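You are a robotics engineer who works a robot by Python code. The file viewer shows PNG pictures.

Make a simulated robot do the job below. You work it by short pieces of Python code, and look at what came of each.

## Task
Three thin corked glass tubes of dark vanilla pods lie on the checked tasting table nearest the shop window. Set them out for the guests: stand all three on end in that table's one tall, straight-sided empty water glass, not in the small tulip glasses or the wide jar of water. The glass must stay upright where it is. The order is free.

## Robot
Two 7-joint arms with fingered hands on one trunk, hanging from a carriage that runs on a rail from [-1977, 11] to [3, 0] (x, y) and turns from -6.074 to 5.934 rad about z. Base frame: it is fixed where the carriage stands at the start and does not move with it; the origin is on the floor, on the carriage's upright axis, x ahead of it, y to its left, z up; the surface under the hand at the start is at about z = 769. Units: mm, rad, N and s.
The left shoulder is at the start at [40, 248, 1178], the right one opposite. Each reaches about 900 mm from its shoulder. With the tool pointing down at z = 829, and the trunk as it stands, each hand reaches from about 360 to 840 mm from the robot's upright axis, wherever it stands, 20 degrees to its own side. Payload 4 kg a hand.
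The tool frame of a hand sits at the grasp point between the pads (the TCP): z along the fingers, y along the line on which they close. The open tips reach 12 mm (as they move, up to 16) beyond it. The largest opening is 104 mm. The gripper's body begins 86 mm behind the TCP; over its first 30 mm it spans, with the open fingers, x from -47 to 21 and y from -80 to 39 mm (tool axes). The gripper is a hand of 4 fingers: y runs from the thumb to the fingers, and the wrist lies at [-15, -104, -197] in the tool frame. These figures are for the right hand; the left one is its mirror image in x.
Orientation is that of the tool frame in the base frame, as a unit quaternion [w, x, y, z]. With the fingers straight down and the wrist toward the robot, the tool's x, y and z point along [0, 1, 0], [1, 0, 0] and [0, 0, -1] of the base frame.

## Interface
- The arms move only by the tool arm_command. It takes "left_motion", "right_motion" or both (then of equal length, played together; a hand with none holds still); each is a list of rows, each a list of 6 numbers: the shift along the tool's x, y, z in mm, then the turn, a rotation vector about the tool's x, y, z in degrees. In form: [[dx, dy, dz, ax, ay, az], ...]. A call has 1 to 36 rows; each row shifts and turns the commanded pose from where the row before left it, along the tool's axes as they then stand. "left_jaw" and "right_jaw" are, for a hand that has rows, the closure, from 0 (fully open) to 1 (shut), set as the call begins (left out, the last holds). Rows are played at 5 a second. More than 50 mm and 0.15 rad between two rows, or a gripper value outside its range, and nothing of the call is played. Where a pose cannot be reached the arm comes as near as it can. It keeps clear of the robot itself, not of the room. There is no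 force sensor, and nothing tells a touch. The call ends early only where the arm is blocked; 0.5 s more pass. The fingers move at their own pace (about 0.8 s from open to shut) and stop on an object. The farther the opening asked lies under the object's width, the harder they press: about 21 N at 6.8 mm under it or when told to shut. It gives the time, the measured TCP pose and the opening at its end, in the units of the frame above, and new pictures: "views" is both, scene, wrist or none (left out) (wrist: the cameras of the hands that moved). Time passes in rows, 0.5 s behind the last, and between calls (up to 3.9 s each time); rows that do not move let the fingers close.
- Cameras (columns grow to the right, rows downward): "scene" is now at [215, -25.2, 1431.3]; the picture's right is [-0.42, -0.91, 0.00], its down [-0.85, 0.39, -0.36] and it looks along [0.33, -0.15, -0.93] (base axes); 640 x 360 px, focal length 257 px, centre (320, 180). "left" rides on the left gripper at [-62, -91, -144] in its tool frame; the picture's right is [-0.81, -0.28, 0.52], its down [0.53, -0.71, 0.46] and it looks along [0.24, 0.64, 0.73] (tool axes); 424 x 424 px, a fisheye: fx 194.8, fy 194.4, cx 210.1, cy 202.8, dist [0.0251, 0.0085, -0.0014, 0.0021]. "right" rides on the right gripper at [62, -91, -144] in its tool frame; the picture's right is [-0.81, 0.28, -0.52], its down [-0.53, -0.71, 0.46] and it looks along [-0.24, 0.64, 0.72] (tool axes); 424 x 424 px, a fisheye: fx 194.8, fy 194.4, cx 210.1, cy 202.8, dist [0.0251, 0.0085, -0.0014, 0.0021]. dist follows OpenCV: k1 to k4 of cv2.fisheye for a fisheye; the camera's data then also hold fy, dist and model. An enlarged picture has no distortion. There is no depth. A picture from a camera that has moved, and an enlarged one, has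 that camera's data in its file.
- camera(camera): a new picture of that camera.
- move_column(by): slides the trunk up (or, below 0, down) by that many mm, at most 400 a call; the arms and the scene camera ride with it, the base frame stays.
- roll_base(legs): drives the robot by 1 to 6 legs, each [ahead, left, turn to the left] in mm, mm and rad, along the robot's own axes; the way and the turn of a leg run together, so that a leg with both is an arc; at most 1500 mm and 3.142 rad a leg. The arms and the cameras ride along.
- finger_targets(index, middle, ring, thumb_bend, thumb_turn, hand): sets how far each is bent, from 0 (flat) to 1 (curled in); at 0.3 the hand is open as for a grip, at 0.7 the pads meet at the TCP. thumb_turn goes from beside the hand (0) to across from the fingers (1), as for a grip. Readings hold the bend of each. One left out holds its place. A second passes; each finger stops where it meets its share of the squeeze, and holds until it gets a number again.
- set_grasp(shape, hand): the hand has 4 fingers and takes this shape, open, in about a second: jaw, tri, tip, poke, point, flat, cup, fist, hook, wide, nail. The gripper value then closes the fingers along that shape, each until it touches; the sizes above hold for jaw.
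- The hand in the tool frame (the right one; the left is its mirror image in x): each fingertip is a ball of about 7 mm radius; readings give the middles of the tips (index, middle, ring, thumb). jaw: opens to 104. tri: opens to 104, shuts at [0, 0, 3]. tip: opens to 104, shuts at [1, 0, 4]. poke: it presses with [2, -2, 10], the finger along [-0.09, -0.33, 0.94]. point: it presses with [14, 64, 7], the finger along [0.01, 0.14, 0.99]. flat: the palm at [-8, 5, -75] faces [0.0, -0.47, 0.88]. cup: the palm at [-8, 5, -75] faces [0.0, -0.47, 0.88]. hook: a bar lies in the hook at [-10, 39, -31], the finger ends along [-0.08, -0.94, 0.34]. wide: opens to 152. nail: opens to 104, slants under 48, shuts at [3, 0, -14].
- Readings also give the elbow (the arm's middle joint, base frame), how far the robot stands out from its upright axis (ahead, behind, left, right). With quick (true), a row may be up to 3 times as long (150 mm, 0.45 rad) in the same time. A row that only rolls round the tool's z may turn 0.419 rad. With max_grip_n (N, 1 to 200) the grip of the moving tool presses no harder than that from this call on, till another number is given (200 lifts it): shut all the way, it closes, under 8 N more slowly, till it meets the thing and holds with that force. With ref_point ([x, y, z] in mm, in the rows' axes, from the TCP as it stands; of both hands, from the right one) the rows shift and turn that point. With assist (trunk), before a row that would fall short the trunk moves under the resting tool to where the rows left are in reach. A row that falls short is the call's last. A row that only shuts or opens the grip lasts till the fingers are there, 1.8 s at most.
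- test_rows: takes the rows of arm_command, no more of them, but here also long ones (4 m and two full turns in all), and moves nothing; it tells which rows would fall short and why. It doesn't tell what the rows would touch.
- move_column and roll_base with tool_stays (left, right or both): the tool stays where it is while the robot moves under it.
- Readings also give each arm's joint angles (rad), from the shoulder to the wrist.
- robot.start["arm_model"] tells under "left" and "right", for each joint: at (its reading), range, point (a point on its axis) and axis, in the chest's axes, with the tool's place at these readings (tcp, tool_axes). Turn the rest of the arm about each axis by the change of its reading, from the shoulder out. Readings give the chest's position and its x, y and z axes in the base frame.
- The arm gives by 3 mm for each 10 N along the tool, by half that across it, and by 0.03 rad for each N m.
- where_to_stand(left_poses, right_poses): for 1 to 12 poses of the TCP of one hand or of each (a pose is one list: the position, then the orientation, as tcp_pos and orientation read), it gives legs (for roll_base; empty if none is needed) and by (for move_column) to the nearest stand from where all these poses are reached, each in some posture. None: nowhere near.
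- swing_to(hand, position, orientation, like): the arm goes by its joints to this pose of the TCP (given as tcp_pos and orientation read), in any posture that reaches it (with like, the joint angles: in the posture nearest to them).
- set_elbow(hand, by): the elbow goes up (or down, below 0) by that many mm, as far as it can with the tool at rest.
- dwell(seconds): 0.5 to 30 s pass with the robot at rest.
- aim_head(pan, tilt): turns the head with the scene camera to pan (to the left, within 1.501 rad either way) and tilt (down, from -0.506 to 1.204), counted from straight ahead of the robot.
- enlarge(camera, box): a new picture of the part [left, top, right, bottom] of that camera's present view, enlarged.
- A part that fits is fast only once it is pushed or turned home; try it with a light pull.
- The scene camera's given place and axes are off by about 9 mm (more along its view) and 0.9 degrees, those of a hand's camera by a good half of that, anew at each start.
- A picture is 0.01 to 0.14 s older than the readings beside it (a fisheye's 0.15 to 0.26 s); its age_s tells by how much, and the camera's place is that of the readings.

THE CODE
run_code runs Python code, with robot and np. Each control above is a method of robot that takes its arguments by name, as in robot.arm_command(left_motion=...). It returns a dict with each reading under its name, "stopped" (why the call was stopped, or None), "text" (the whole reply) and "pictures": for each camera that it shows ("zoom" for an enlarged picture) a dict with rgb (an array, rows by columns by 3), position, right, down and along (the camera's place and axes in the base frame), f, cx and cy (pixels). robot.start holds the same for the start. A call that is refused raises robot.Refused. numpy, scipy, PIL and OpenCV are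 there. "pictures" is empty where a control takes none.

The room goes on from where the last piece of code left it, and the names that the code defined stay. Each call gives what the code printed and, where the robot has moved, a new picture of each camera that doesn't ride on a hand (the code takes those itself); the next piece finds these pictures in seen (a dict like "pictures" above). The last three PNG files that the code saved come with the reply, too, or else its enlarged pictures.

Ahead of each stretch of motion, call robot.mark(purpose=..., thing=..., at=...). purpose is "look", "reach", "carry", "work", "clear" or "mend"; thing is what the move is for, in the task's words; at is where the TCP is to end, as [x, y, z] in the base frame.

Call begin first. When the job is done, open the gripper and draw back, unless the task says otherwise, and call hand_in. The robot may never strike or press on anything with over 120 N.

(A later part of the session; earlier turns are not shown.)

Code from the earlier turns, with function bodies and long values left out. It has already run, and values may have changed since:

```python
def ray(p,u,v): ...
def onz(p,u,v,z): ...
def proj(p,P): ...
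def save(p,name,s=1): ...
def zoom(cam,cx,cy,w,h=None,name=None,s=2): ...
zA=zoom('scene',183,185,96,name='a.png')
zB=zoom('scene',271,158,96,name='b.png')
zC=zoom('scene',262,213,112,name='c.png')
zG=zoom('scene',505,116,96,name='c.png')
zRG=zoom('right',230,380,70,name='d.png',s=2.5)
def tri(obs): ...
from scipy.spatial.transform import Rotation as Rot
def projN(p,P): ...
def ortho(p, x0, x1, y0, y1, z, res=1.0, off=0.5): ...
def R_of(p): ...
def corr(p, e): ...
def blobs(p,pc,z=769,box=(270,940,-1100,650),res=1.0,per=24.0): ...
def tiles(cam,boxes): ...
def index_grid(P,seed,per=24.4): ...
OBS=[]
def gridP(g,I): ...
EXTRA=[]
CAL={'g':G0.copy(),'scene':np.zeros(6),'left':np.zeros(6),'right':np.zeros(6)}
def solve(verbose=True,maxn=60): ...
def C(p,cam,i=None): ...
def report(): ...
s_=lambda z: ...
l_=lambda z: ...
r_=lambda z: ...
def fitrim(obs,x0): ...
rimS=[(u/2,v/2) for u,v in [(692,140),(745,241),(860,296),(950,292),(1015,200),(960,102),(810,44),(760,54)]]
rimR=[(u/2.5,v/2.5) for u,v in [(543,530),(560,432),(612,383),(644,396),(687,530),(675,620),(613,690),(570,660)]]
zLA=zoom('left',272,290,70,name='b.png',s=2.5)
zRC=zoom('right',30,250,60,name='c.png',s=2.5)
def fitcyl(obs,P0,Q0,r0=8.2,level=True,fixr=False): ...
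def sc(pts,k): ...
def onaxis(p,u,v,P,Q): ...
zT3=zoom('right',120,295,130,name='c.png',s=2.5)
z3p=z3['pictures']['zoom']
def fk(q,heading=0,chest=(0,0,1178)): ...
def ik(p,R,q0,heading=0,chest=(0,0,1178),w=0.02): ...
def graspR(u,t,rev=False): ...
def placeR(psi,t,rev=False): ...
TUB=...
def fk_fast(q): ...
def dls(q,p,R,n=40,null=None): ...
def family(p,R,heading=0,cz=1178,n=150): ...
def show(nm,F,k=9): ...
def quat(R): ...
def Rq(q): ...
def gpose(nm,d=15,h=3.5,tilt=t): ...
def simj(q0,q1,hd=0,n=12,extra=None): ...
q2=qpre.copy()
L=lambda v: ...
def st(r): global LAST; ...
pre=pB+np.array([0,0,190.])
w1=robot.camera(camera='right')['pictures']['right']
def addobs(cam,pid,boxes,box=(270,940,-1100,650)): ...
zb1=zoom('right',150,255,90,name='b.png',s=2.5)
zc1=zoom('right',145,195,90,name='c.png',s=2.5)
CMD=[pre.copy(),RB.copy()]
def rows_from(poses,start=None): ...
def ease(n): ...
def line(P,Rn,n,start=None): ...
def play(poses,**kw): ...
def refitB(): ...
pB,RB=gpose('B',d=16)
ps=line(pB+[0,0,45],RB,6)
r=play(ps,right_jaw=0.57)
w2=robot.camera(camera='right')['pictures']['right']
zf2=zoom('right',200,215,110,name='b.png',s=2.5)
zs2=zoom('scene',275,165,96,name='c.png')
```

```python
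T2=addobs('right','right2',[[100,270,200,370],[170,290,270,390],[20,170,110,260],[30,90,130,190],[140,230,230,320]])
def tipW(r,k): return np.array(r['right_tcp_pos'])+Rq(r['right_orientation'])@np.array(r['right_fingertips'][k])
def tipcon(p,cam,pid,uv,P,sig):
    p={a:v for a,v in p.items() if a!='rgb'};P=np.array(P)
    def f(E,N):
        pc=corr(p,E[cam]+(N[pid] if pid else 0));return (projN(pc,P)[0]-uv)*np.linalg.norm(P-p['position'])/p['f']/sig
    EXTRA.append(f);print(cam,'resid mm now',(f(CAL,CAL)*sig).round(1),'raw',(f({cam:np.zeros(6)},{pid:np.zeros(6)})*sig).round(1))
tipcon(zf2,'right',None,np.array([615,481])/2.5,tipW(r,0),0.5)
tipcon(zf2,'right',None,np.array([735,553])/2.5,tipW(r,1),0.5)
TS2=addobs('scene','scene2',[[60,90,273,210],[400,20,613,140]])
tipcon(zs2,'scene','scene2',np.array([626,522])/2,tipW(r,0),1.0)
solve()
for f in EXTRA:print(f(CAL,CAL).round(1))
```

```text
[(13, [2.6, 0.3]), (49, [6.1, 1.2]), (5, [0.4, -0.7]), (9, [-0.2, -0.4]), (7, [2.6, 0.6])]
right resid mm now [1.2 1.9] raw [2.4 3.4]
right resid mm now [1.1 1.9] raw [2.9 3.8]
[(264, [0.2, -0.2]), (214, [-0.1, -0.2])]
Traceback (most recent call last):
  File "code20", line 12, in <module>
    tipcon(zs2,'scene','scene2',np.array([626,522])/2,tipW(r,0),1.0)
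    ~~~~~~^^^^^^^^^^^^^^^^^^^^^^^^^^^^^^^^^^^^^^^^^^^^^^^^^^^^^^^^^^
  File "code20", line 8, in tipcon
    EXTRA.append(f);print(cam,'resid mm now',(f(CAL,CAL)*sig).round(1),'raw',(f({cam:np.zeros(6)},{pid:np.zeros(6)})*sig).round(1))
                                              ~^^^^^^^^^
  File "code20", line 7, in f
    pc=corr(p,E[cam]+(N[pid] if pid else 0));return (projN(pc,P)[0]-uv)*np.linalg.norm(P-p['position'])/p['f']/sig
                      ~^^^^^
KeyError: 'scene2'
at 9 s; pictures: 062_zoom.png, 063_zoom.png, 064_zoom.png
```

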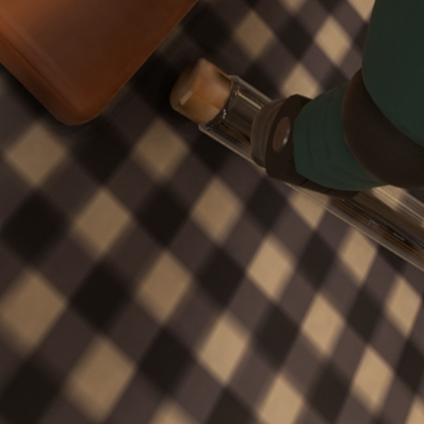

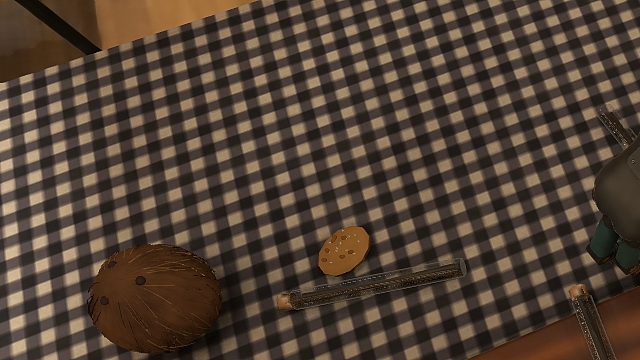

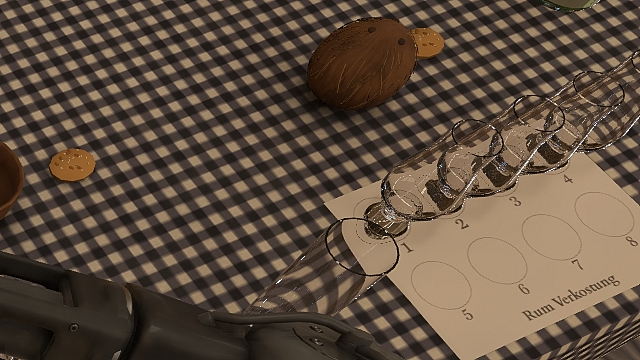

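```python
CAL['scene2']=np.zeros(6)
print('scene tip',(EXTRA[-1](CAL,CAL)).round(1))
solve()
for f in EXTRA:print(f(CAL,CAL).round(1))
TUB['B']=refitB()
r2=lambda z:C(z,'right','right2');r1=lambda z:C(z,'right','right1');s2=lambda z:C(z,'scene','scene2')
print('cork end',tri([(r2(zf2),303/2.5,850/2.5),(s2(zs2),886/2,369/2),(r1(zb1),414/2.5,474/2.5)]))
def refitC():
    f=fitcyl([(s_(zC),sc([(508,100),(738,708),(580,78),(816,678)],2)),(r_(zRC),sc([(0,516),(352,284),(0,620),(432,316)],2.5)),(r1(zc1),sc([(192,206),(765,835),(275,143),(838,775)],2.5)),(r2(zf2),sc([(355,0),(625,325),(516,0),(703,245)],2.5))],[499,41,795],[337,44,795])
    print(f[0].round(1),f[1].round(1),round(f[2],2),np.round(f[3],1))
    e=[onaxis(s_(zC),524/2,46/2,*f[:2]),onaxis(s_(zC),779/2,697/2,*f[:2])];print(np.round(e,1));return e[0],e[1]
TUB['C']=refitC()
for h in (779,781,783):print(h,[onz(r2(zf2),u/2.5,v/2.5,h).round(1).tolist() for u,v in[(100,925),(300,692),(500,460),(600,340)]],[onz(s2(zs2),u/2,v/2,h).round(1).tolist() for u,v in[(950,486),(700,594),(430,710)]])
```

```text
scene tip [-1.9 -3.4]
g [576.325 -98.962 768.418  -0.034  24.372  24.363] sd [0.577 0.494 1.104 0.002 0.052 0.052]
scene [ 0.2 -0.5  9.2] [-0.35 -0.14  0.66] sd [0.9 0.7 1.2]
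left [-2.9  0.5  4.1] [0.09 0.23 0.13] sd [1.1 0.9 1.1]
right [  3.1   1.8 -10.3] [-0.19 -0.24  0.49] sd [0.4 0.4 0.8]
  left0 [-0.1  0.   0.1] [0.01 0.04 0.02]
  right0 [-0.6 -0.7  0.3] [0.14 0.09 0.02]
  right1 [ 0.6 -0.4 -1.3] [-0.15 -0.06 -0.08]
  right2 [-0.5  0.1  0.9] [ 0.11 -0.14  0.14]
  scene0 [-0.3  0.6  0.3] [0.03 0.   0.04]
  scene2 [ 0.3 -0.6 -0.2] [-0.05 -0.01 -0.  ]
rms mm [0.73, 0.74, 0.61, 0.66, 0.49, 0.56, 0.65, 0.78, 1.0, 1.0, 0.56, 0.76, 0.68, 0.68, 0.71, 0.4, 0.48, 0.46, 0.56, 0.36, 0.37, 0.32, 0.67, 0.53, 0.32, 0.42, 0.56]
[0.5 0.9]
[0.3 0.6]
[-2.3 -0.4]
[487.9 -48.7 778.8] [645.   -9.9 778.9] 8.31 [-0.4  0.   0.  -0.3 -0.3  0.3  0.2  0.5  0.1 -0.2 -0.1]
[[488.8 -48.5 778.8]
 [488.2 -48.7 778.8]
 [642.1 -10.6 778.9]]
cork end (array([483.8, -75.1, 828.4]), [9.3, 5.5, 9.4])
[499.   40.7 794.5] [337.   42.2 794.5] 8.5 [-0.4  0.1 -0.2 -0.1 -0.4  0.1  0.3 -0.8  0.2  0.2  0.2 -0.1  0.4  0.   0.7 -0.3  0. ]
[[498.8  40.7 794.5]
 [339.1  42.2 794.5]]
779 [[482.5, -81.5, 779.0], [482.5, -43.8, 779.0], [482.6, 6.3, 779.0], [482.2, 38.7, 779.0]] [[482.8, -81.7, 779.0], [482.8, -26.9, 779.0], [482.9, 30.8, 779.0]]
781 [[482.1, -82.4, 781.0], [482.0, -45.0, 781.0], [482.1, 4.5, 781.0], [481.7, 36.5, 781.0]] [[482.0, -81.5, 781.0], [482.0, -26.9, 781.0], [482.1, 30.6, 781.0]]
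783 [[481.6, -83.2, 783.0], [481.6, -46.3, 783.0], [481.7, 2.7, 783.0], [481.3, 34.4, 783.0]] [[481.1, -81.3, 783.0], [481.1, -26.9, 783.0], [481.3, 30.4, 783.0]]
at 9 s; pictures: none, as the robot has not moved
```

```python
print('new cork',onz(r2(zf2),303/2.5,850/2.5,777).round(1),onz(s2(zs2),886/2,369/2,777).round(1),tri([(r2(zf2),303/2.5,850/2.5),(s2(zs2),886/2,369/2)]))
print('old cork',onz(r1(zb1),414/2.5,474/2.5,777).round(1),onz(s_(zB),841/2,617/2,777).round(1))
zs3=zoom('scene',271,150,128,name='a.png')
zf3=zoom('right',215,262,110,name='b.png',s=2.5)
ims=[ortho(p,440,700,-130,90,777,0.4) for p in (s_(zB),s2(zs3),r2(zf3))]
save(np.hstack(ims),'c.png')
```

```text
new cork [495.9 -57.  777. ] [513.2 -80.3 777. ] (array([488.7, -77.8, 818.7]), [5.2, 5.2])
old cork [488.4 -47.9 777. ] [489.5 -48.4 777. ]
at 9 s; pictures: a.png, b.png, c.png
```

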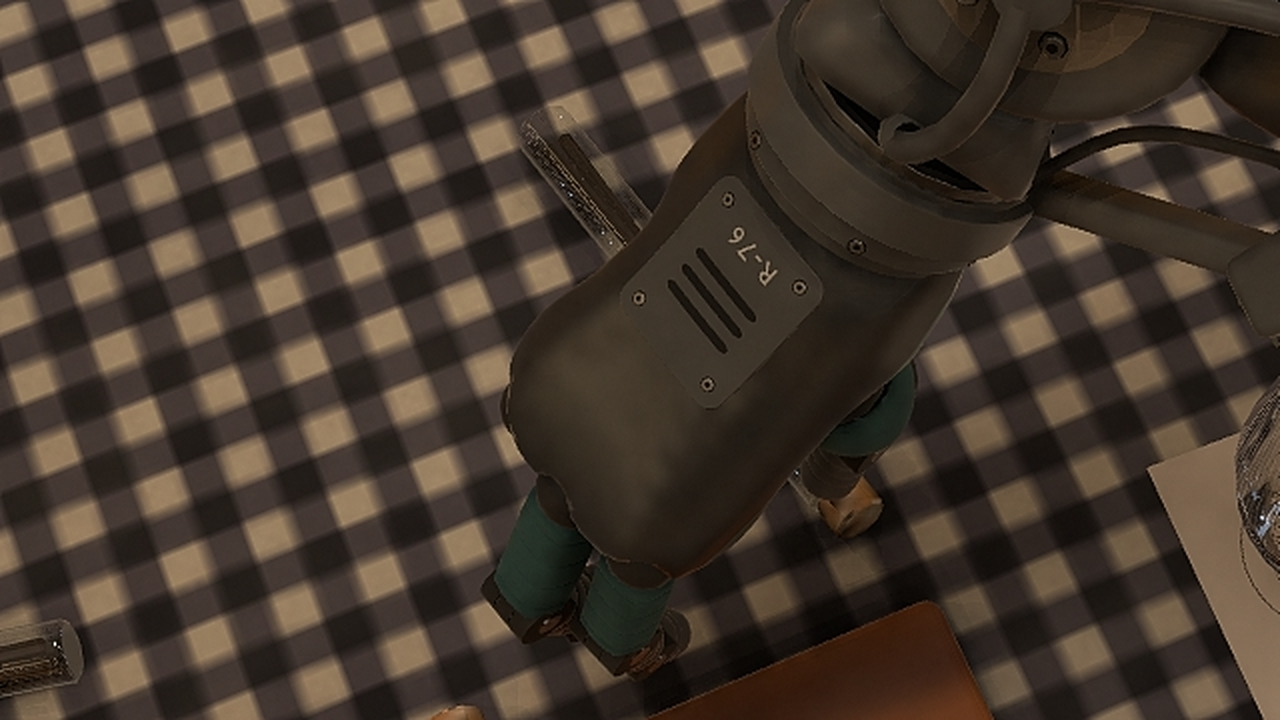

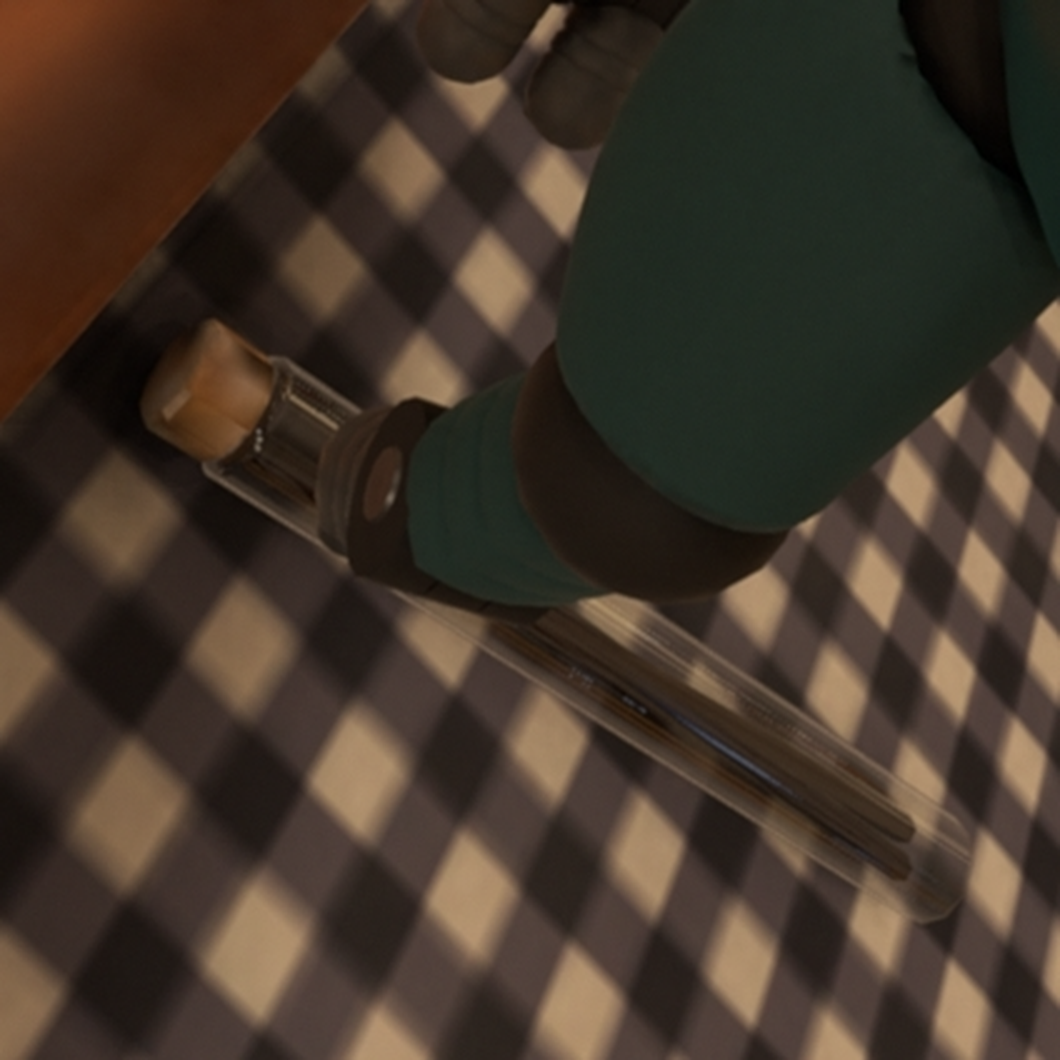

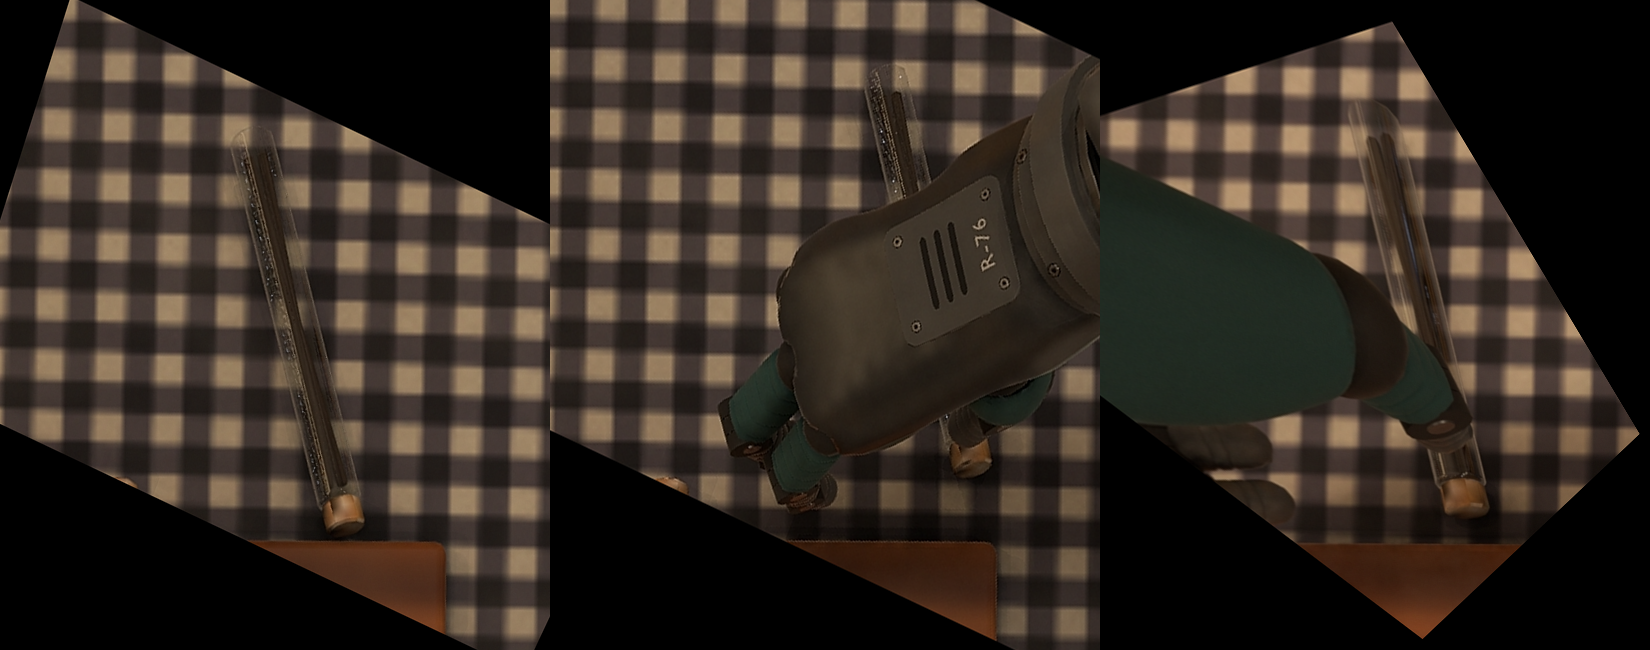

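```python
print(zs3['age_s'],zf3['age_s'])
r=robot.dwell(seconds=1.0);st(r)
zs3=zoom('scene',285,145,128,name='a.png')
zf3=zoom('right',215,275,120,name='b.png',s=2.5)
ims=[ortho(p,440,740,-180,60,777,0.4) for p in (s2(zs3),r2(zf3))]
save(np.hstack(ims),'c.png')
```

```text
0.122 0.204
stopped None | t 9.8 | tcp [501.1, -44.4, 825.3] [0.086, -0.122, 0.989, 0.012] w 44.9
  q [0.846, 0.583, -1.047, 1.655, -1.698, 1.178, 2.079] elbow [261.8, -403.5, 1000.6] chest [-0.2, -0.0, 1179.8] base [3.5, -4.1, -0.002]
  tips [[7.8, 29.0, 4.2], [-9.1, 28.5, 2.9], [-25.4, -7.6, -55.3], [0.3, -29.9, 3.0]] bend [0.53, 0.53, 0.95, 0.52, 1.0]
at 10 s; pictures: scene, a.png, b.png, c.png
```

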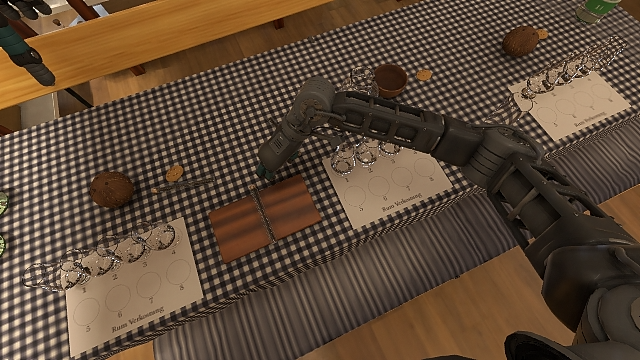

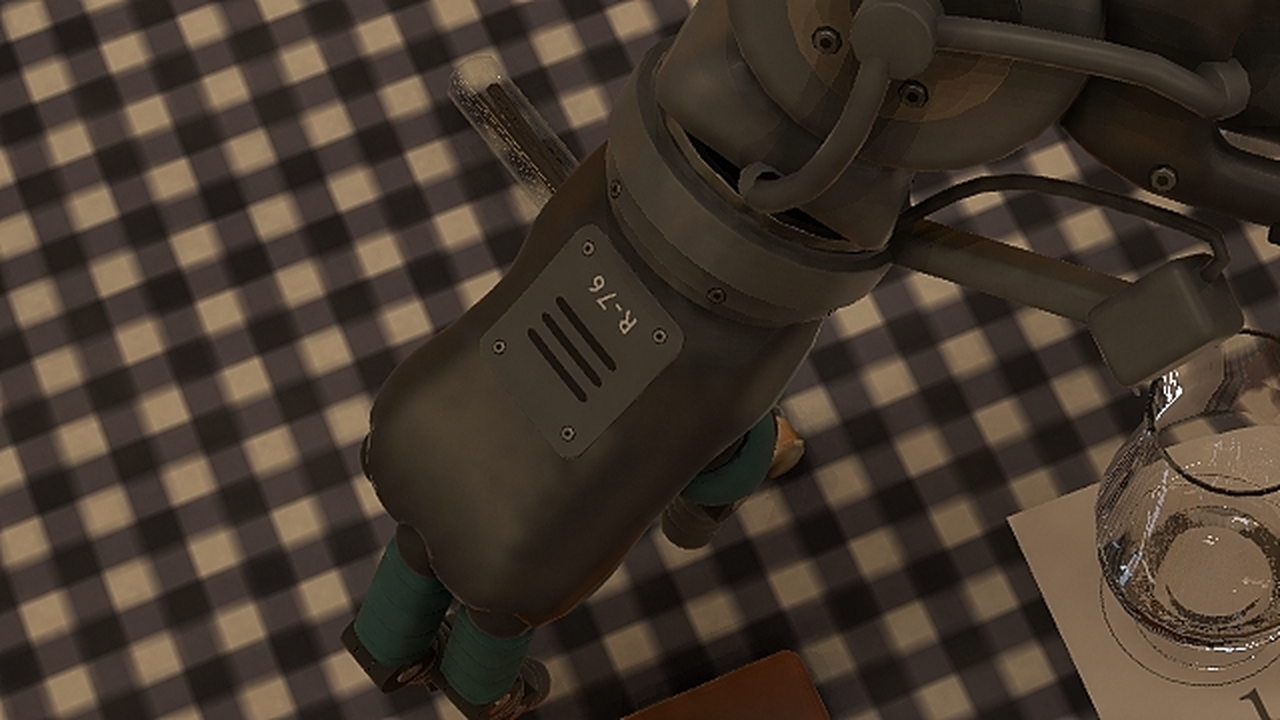

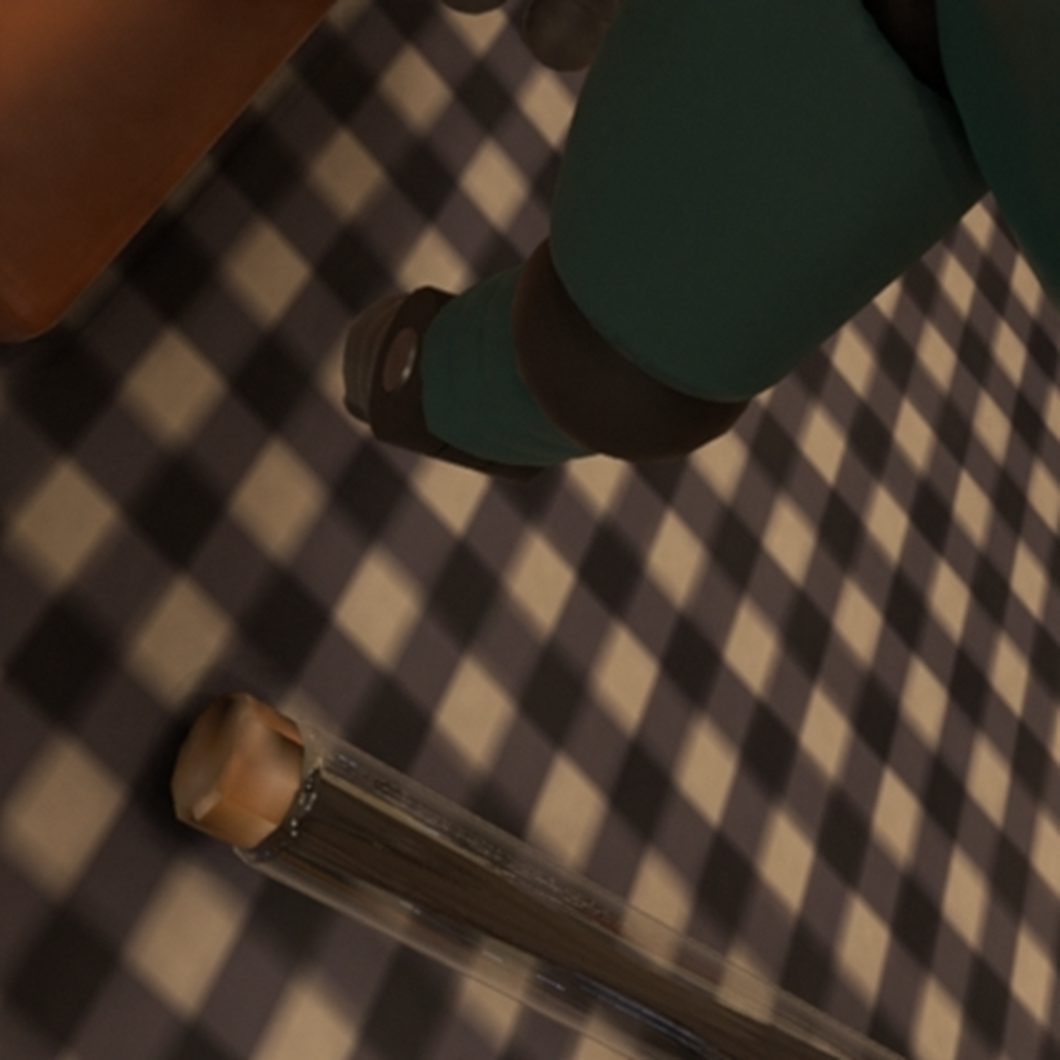

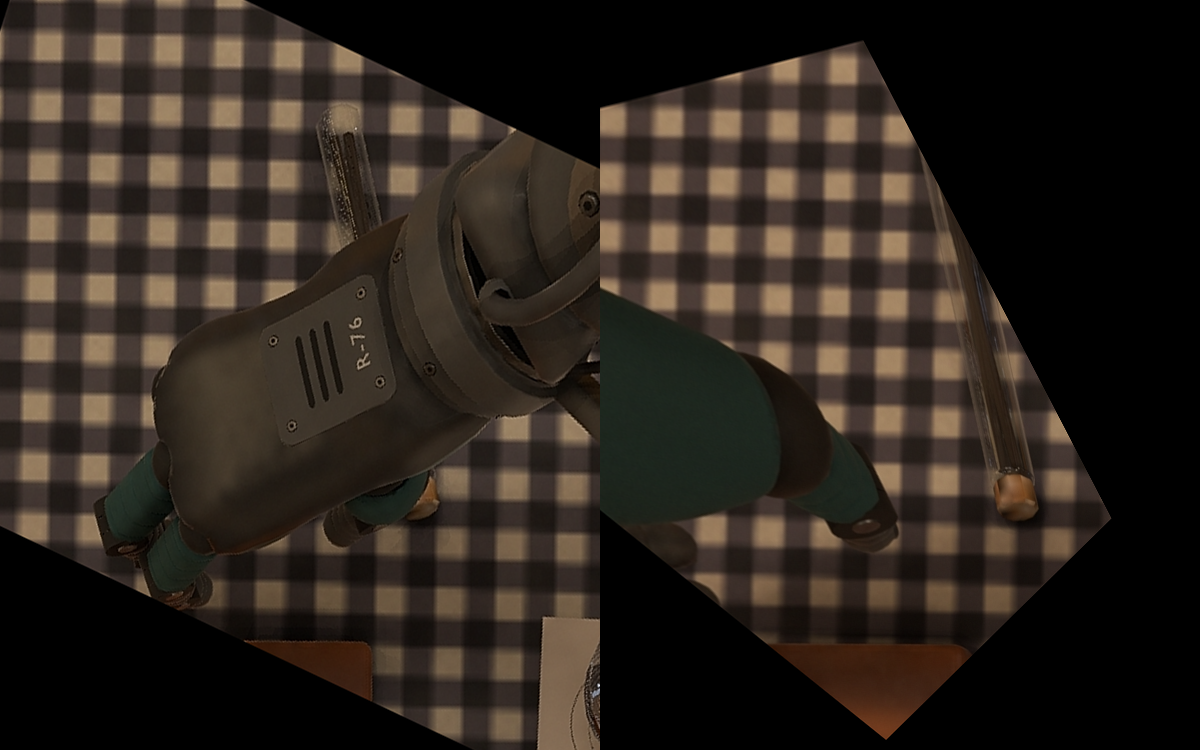

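```python
OBS[:]=[o for o in OBS if o[1] not in('right2',)]
T3=addobs('right','right3',[[100,290,200,390],[200,300,290,390],[20,170,110,260],[30,90,130,190],[240,250,310,320]])
solve()
r3=lambda z:C(z,'right','right3')
zf4=zoom('right',240,325,110,name='b.png',s=2.5)
ims=[ortho(p,510,720,-140,-40,777,0.2) for p in (s2(zs3),r3(zf4))]
save(np.hstack(ims),'c.png')
```

```text
[(15, [1.4, 0.3]), (79, [4.2, 0.5]), (5, [0.8, -0.8]), (12, [0.4, -0.3]), (45, [3.3, 0.7])]
g [576.296 -98.95  768.406  -0.035  24.369  24.358] sd [0.572 0.493 1.097 0.002 0.052 0.051]
scene [ 0.  -0.4  9.3] [-0.34 -0.13  0.69] sd [0.9 0.7 1.2]
left [-2.8  0.5  4.2] [0.1  0.24 0.14] sd [1.1 0.9 1.1]
right [  3.    1.9 -10.3] [-0.17 -0.19  0.5 ] sd [0.4 0.4 0.8]
  left0 [-0.1  0.   0.1] [0.02 0.04 0.02]
  right0 [-0.6 -0.7  0.3] [0.11 0.05 0.03]
  right1 [ 0.7 -0.4 -1.2] [-0.18 -0.1  -0.07]
  right3 [-0.6  0.2  0.8] [ 0.17 -0.06  0.13]
  scene0 [-0.2  0.6  0.2] [0.03 0.   0.03]
  scene2 [ 0.2 -0.6 -0.2] [-0.04 -0.01  0.  ]
rms mm [0.74, 0.74, 0.61, 0.66, 0.49, 0.55, 0.65, 0.79, 1.0, 1.0, 0.56, 0.76, 0.68, 0.67, 0.7, 0.4, 0.48, 0.46, 0.56, 0.36, 0.44, 0.59, 0.63, 0.36, 0.69, 0.54, 0.41]
at 10 s; pictures: b.png, c.png
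```

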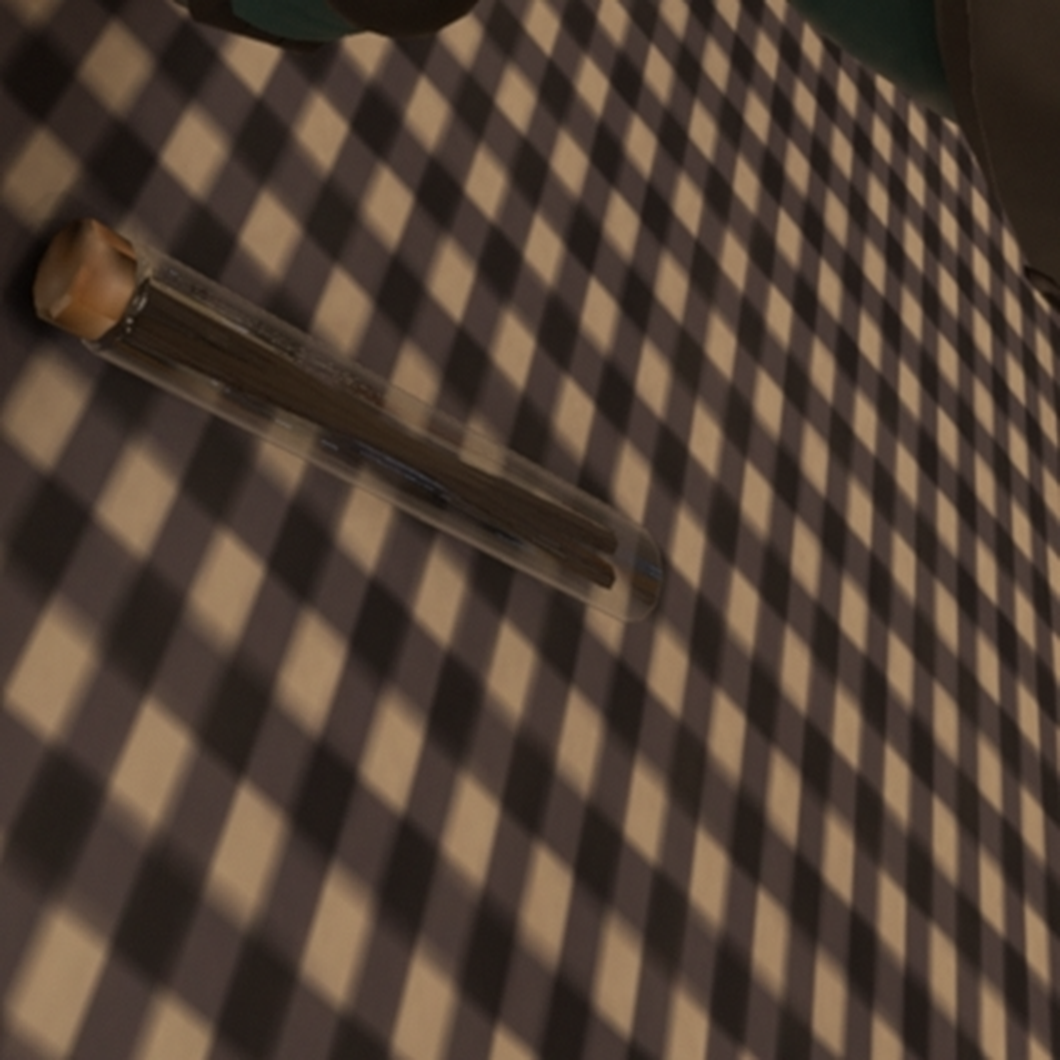

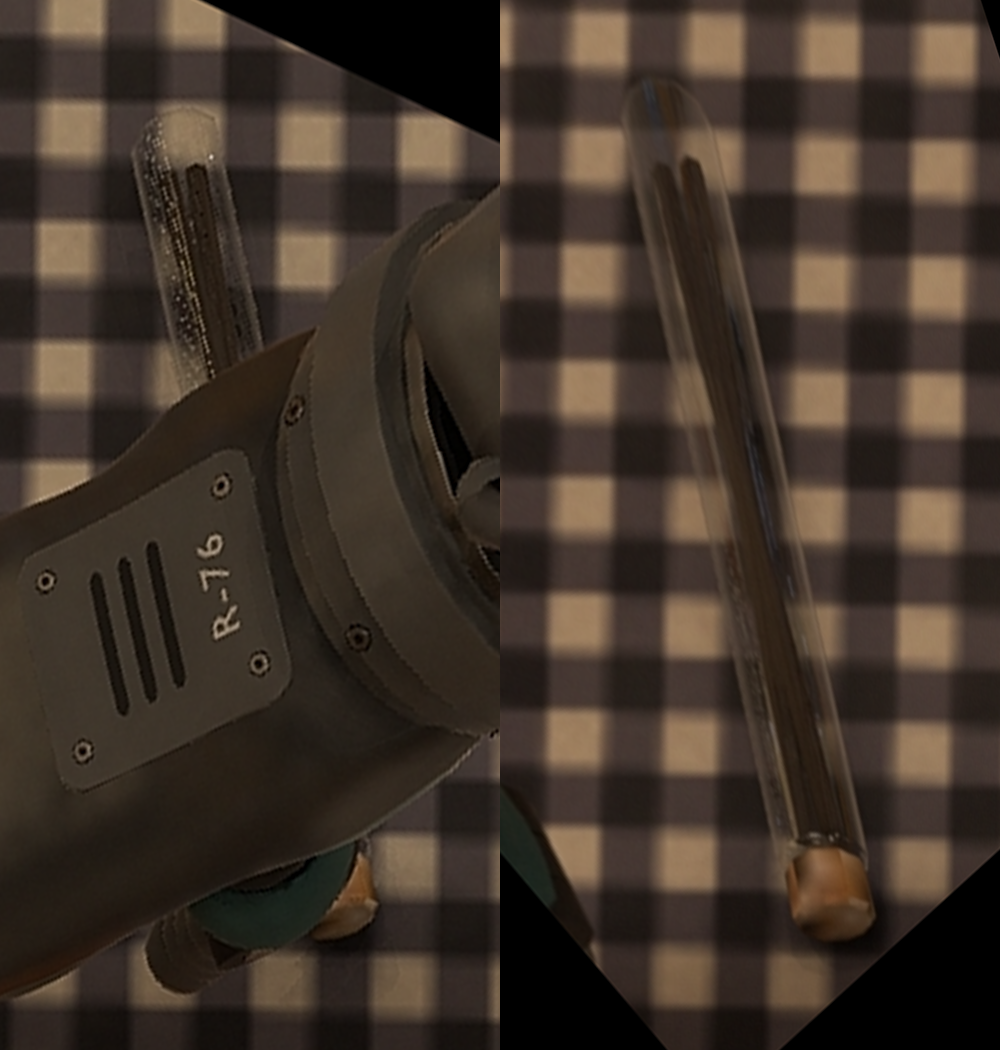

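```python
f=fitcyl([(s2(zs3),sc([(450,93),(536,205),(497,62),(578,158)],2)),(r3(zf4),sc([(135,240),(640,522),(88,347),(620,617),(350,480)],2.5)),(r3(zf3),sc([(300,721),(880,1055),(238,858),(600,1055)],2.5))],[536,-106,778],[693,-75,778])
print(f[0].round(1),f[1].round(1),round(f[2],2),np.round(f[3],1))
e=[onaxis(r3(zf4),65/2.5,268/2.5,*f[:2]),onaxis(r3(zf3),205/2.5,757/2.5,*f[:2]),onaxis(s2(zs3),474/2,78/2,*f[:2]),onaxis(r3(zf4),632/2.5,571/2.5,*f[:2])];print(np.round(e,1))
fa=fitcyl([(s_(zA),sc([(300,381),(1035,237),(320,466),(1055,321)],2)),(l_(zLA),sc([(230,506),(835,402),(240,584),(865,487)],2.5))],[603,288,778],[568,129,778]);print(fa[:3])
print(fitrim([(s_(zG),rimS),(r_(zRG),rimR)],[377,-628,909,28]))
print('tulipM1',tri([(s_(z3p),224,305),(r_(zT3),392/2.5,398/2.5)]),'jar top',tri([(s_(z3p),272,97),(r_(zT3),925/2.5,140/2.5)]))
print(zf4['position'],r3(zf4)['position'],Rq(r['right_orientation']).T@(C(zf4,'right')['position']-r['right_tcp_pos']))
```

```text
[ 536.3 -107.6  779.2] [692.9 -74.4 779.2] 8.53 [-0.3  0.7 -0.1  0.4  0.   0.6 -0.3 -0.6 -0.4 -0.1 -0.9 -0.1  1.2 -0. ]
[[ 535.4 -107.8  779.2]
 [ 534.6 -108.   779.2]
 [ 689.9  -75.   779.2]
 [ 690.8  -74.8  779.2]]
(array([606.0411594 , 287.3305624 , 776.43677555]), array([568.94427285, 128.7921412 , 776.43991034]), np.float64(8.664199728658085))
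(array([ 372.67639523, -632.3118427 ,  906.58159859,   28.10085935]), np.float64(0.8616772441964855))
tulipM1 (array([ 449.2, -197.2,  881.6]), [0.2, 0.2]) jar top (array([ 590.5, -312.8,  931.3]), [0.4, 0.4])
[ 438.8 -153.9  956.7] [ 439.94281815 -160.78750734  963.90444475] [  62.08919375  -97.8428778  -152.86462033]
at 10 s; pictures: none, as the robot has not moved
```

```python
TUB['B']=(np.array([535.0,-107.9,778.2]),np.array([690.4,-74.9,778.2]))
pB,RB=gpose('B',d=14,h=3.5);print(pB)
def bez(ctrl,Rn,n,start=None,rspan=(0,1)):
    p,R=start or CMD;Pc=np.array([p]+[np.array(c,float) for c in ctrl]);w=Rot.from_matrix(R.T@Rn).as_rotvec()
    from math import comb
    k=len(Pc)-1;S=np.linspace(0,1,400);B=sum(comb(k,i)*((1-S)**(k-i)*S**i)[:,None]*Pc[i] for i in range(k+1))
    al=np.r_[0,np.cumsum(np.linalg.norm(np.diff(B,axis=0),axis=1))];al/=al[-1];out=[]
    for s in ease(n):
        P=np.array([np.interp(s,al,B[:,j]) for j in range(3)]);a=np.clip((s-rspan[0])/(rspan[1]-rspan[0]),0,1)
        out.append((P,R@Rot.from_rotvec(w*a).as_matrix()))
    return out
tgt=pB+[1.0,0.7,0]
ps=bez([tgt+[0,0,45],tgt+[0,0,40],tgt],RB,8,rspan=(0,.7))
print(np.array([p for p,_ in ps]).round(1))
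print(robot.test_rows(right_motion=rows_from(ps))['text'])
robot.mark(purpose='reach',thing='vanilla tube beside the board',at=L(pB.round(1)))
r=play(ps,right_jaw=0.62)
zf5=zoom('right',200,230,120,name='b.png',s=2.5)
zs5=zoom('scene',300,150,128,name='c.png')
```

```text
[ 548.69462692 -104.99187459  781.7       ]
[[ 507.9  -50.4  825.1]
 [ 515.7  -60.4  825.2]
 [ 525.2  -72.7  825. ]
 [ 535.7  -86.3  823.4]
 [ 545.3  -98.7  817.1]
 [ 549.2 -103.7  803.2]
 [ 549.7 -104.3  790.6]
 [ 549.7 -104.3  781.7]]
every row is in reach
right fingertips at the last pose, as now bent (base frame): [[537.0, -77.0, 776.0], [553.0, -74.0, 780.0], [566.0, -108.0, 840.0], [556.0, -133.0, 779.0]]
stopped None | t 11.7 | tcp [549.8, -103.0, 782.0] [0.089, -0.104, 0.991, 0.01] w 38.9
  q [0.827, 0.592, -1.012, 1.433, -1.625, 1.157, 1.85] elbow [259.2, -410.1, 998.2] chest [-0.2, -0.0, 1179.9] base [3.5, -4.1, -0.002]
  tips [[8.1, 26.7, 3.6], [-8.9, 26.7, 4.1], [-25.1, -7.0, -55.4], [-0.9, -27.3, 2.6]] bend [0.55, 0.55, 0.95, 0.56, 1.0]
  meas-cmd [0.1 1.3 0.3] [ 0.13 -0.25 -0.  ]
at 12 s; pictures: scene, b.png, c.png
```

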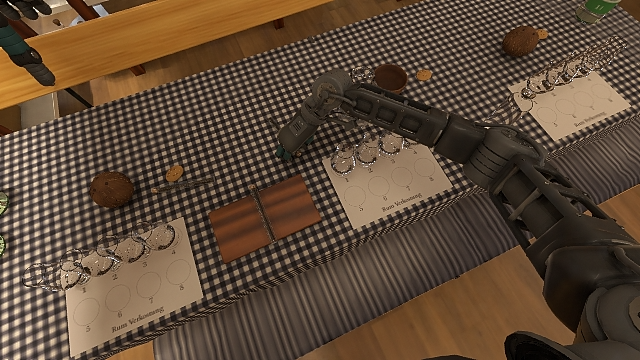

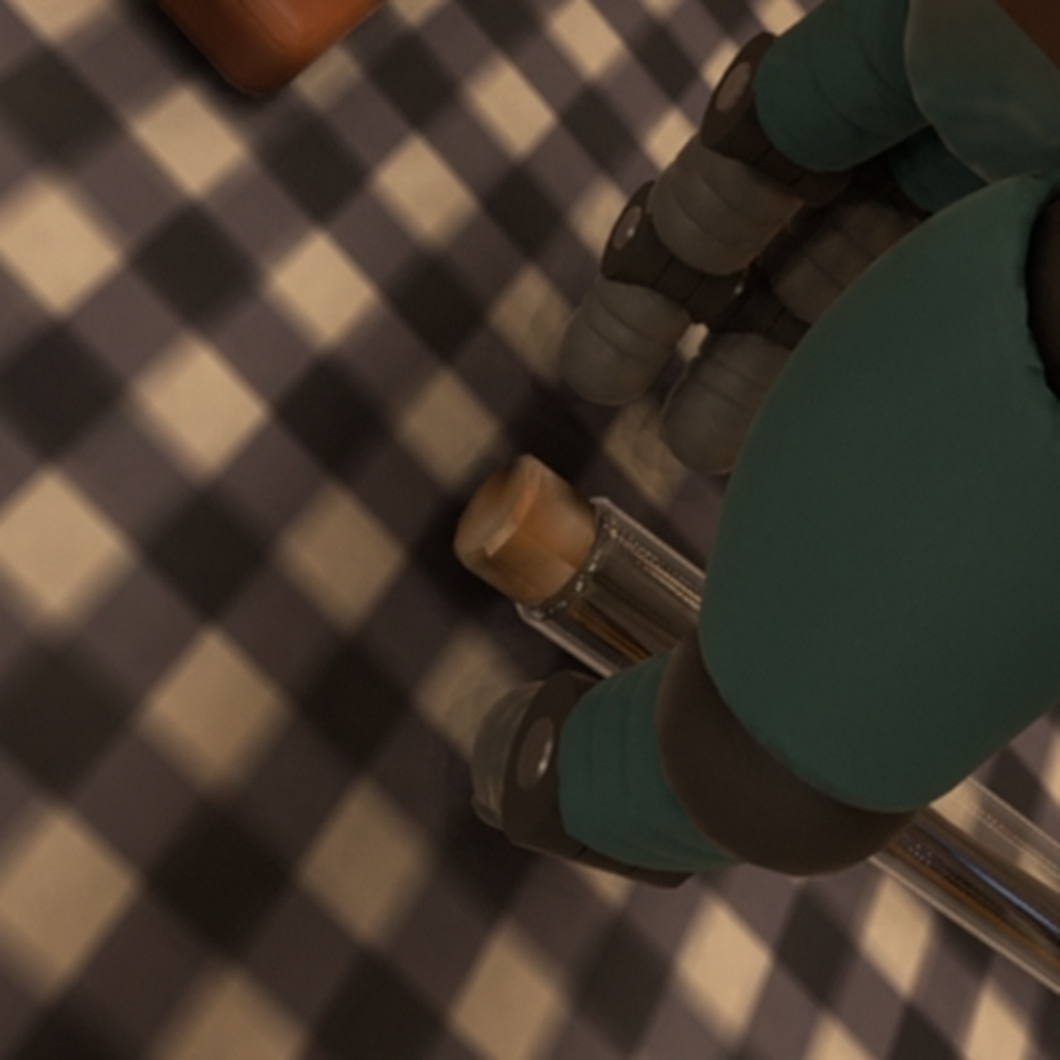

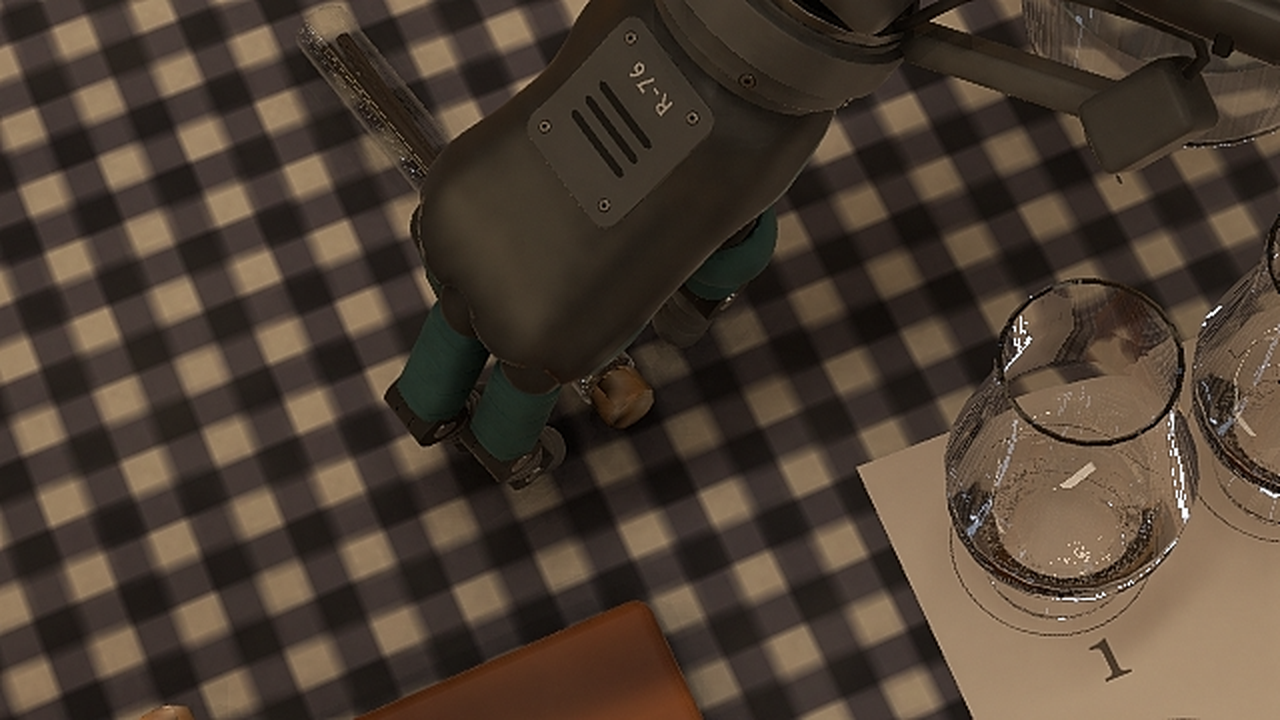

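```python
def toTool(r,P): return Rq(r['right_orientation']).T@(np.array(P)-r['right_tcp_pos'])
Pc=onz(C(zf5,'right'),492/2.5,510/2.5,778.2);print(Pc.round(1),toTool(r,Pc).round(1),onz(s2(zs5),634/2,409/2,778.2).round(1))
r=robot.arm_command(right_motion=[[0]*6],right_jaw=1.0,max_grip_n=10);st(r)
zf6=zoom('right',200,230,120,name='b.png',s=2.5)
zs6=zoom('scene',300,150,128,name='c.png')
```

```text
[ 534.1 -111.2  778.2] [17.4 -4.8  0.7] [ 535.7 -108.1  778.2]
stopped None | t 13.2 | tcp [550.8, -103.8, 782.9] [0.086, -0.104, 0.991, 0.01] w 13.9
  q [0.831, 0.588, -1.012, 1.428, -1.623, 1.162, 1.85] elbow [260.4, -403.8, 999.6] chest [0.0, -0.0, 1179.8] base [3.6, -4.1, -0.002]
  tips [[9.2, 14.7, 4.2], [-8.9, 13.8, 4.2], [-25.3, -6.9, -57.2], [0.2, -14.6, 2.4]] bend [0.65, 0.65, 0.96, 0.65, 1.0]
at 13 s; pictures: scene, b.png, c.png
```

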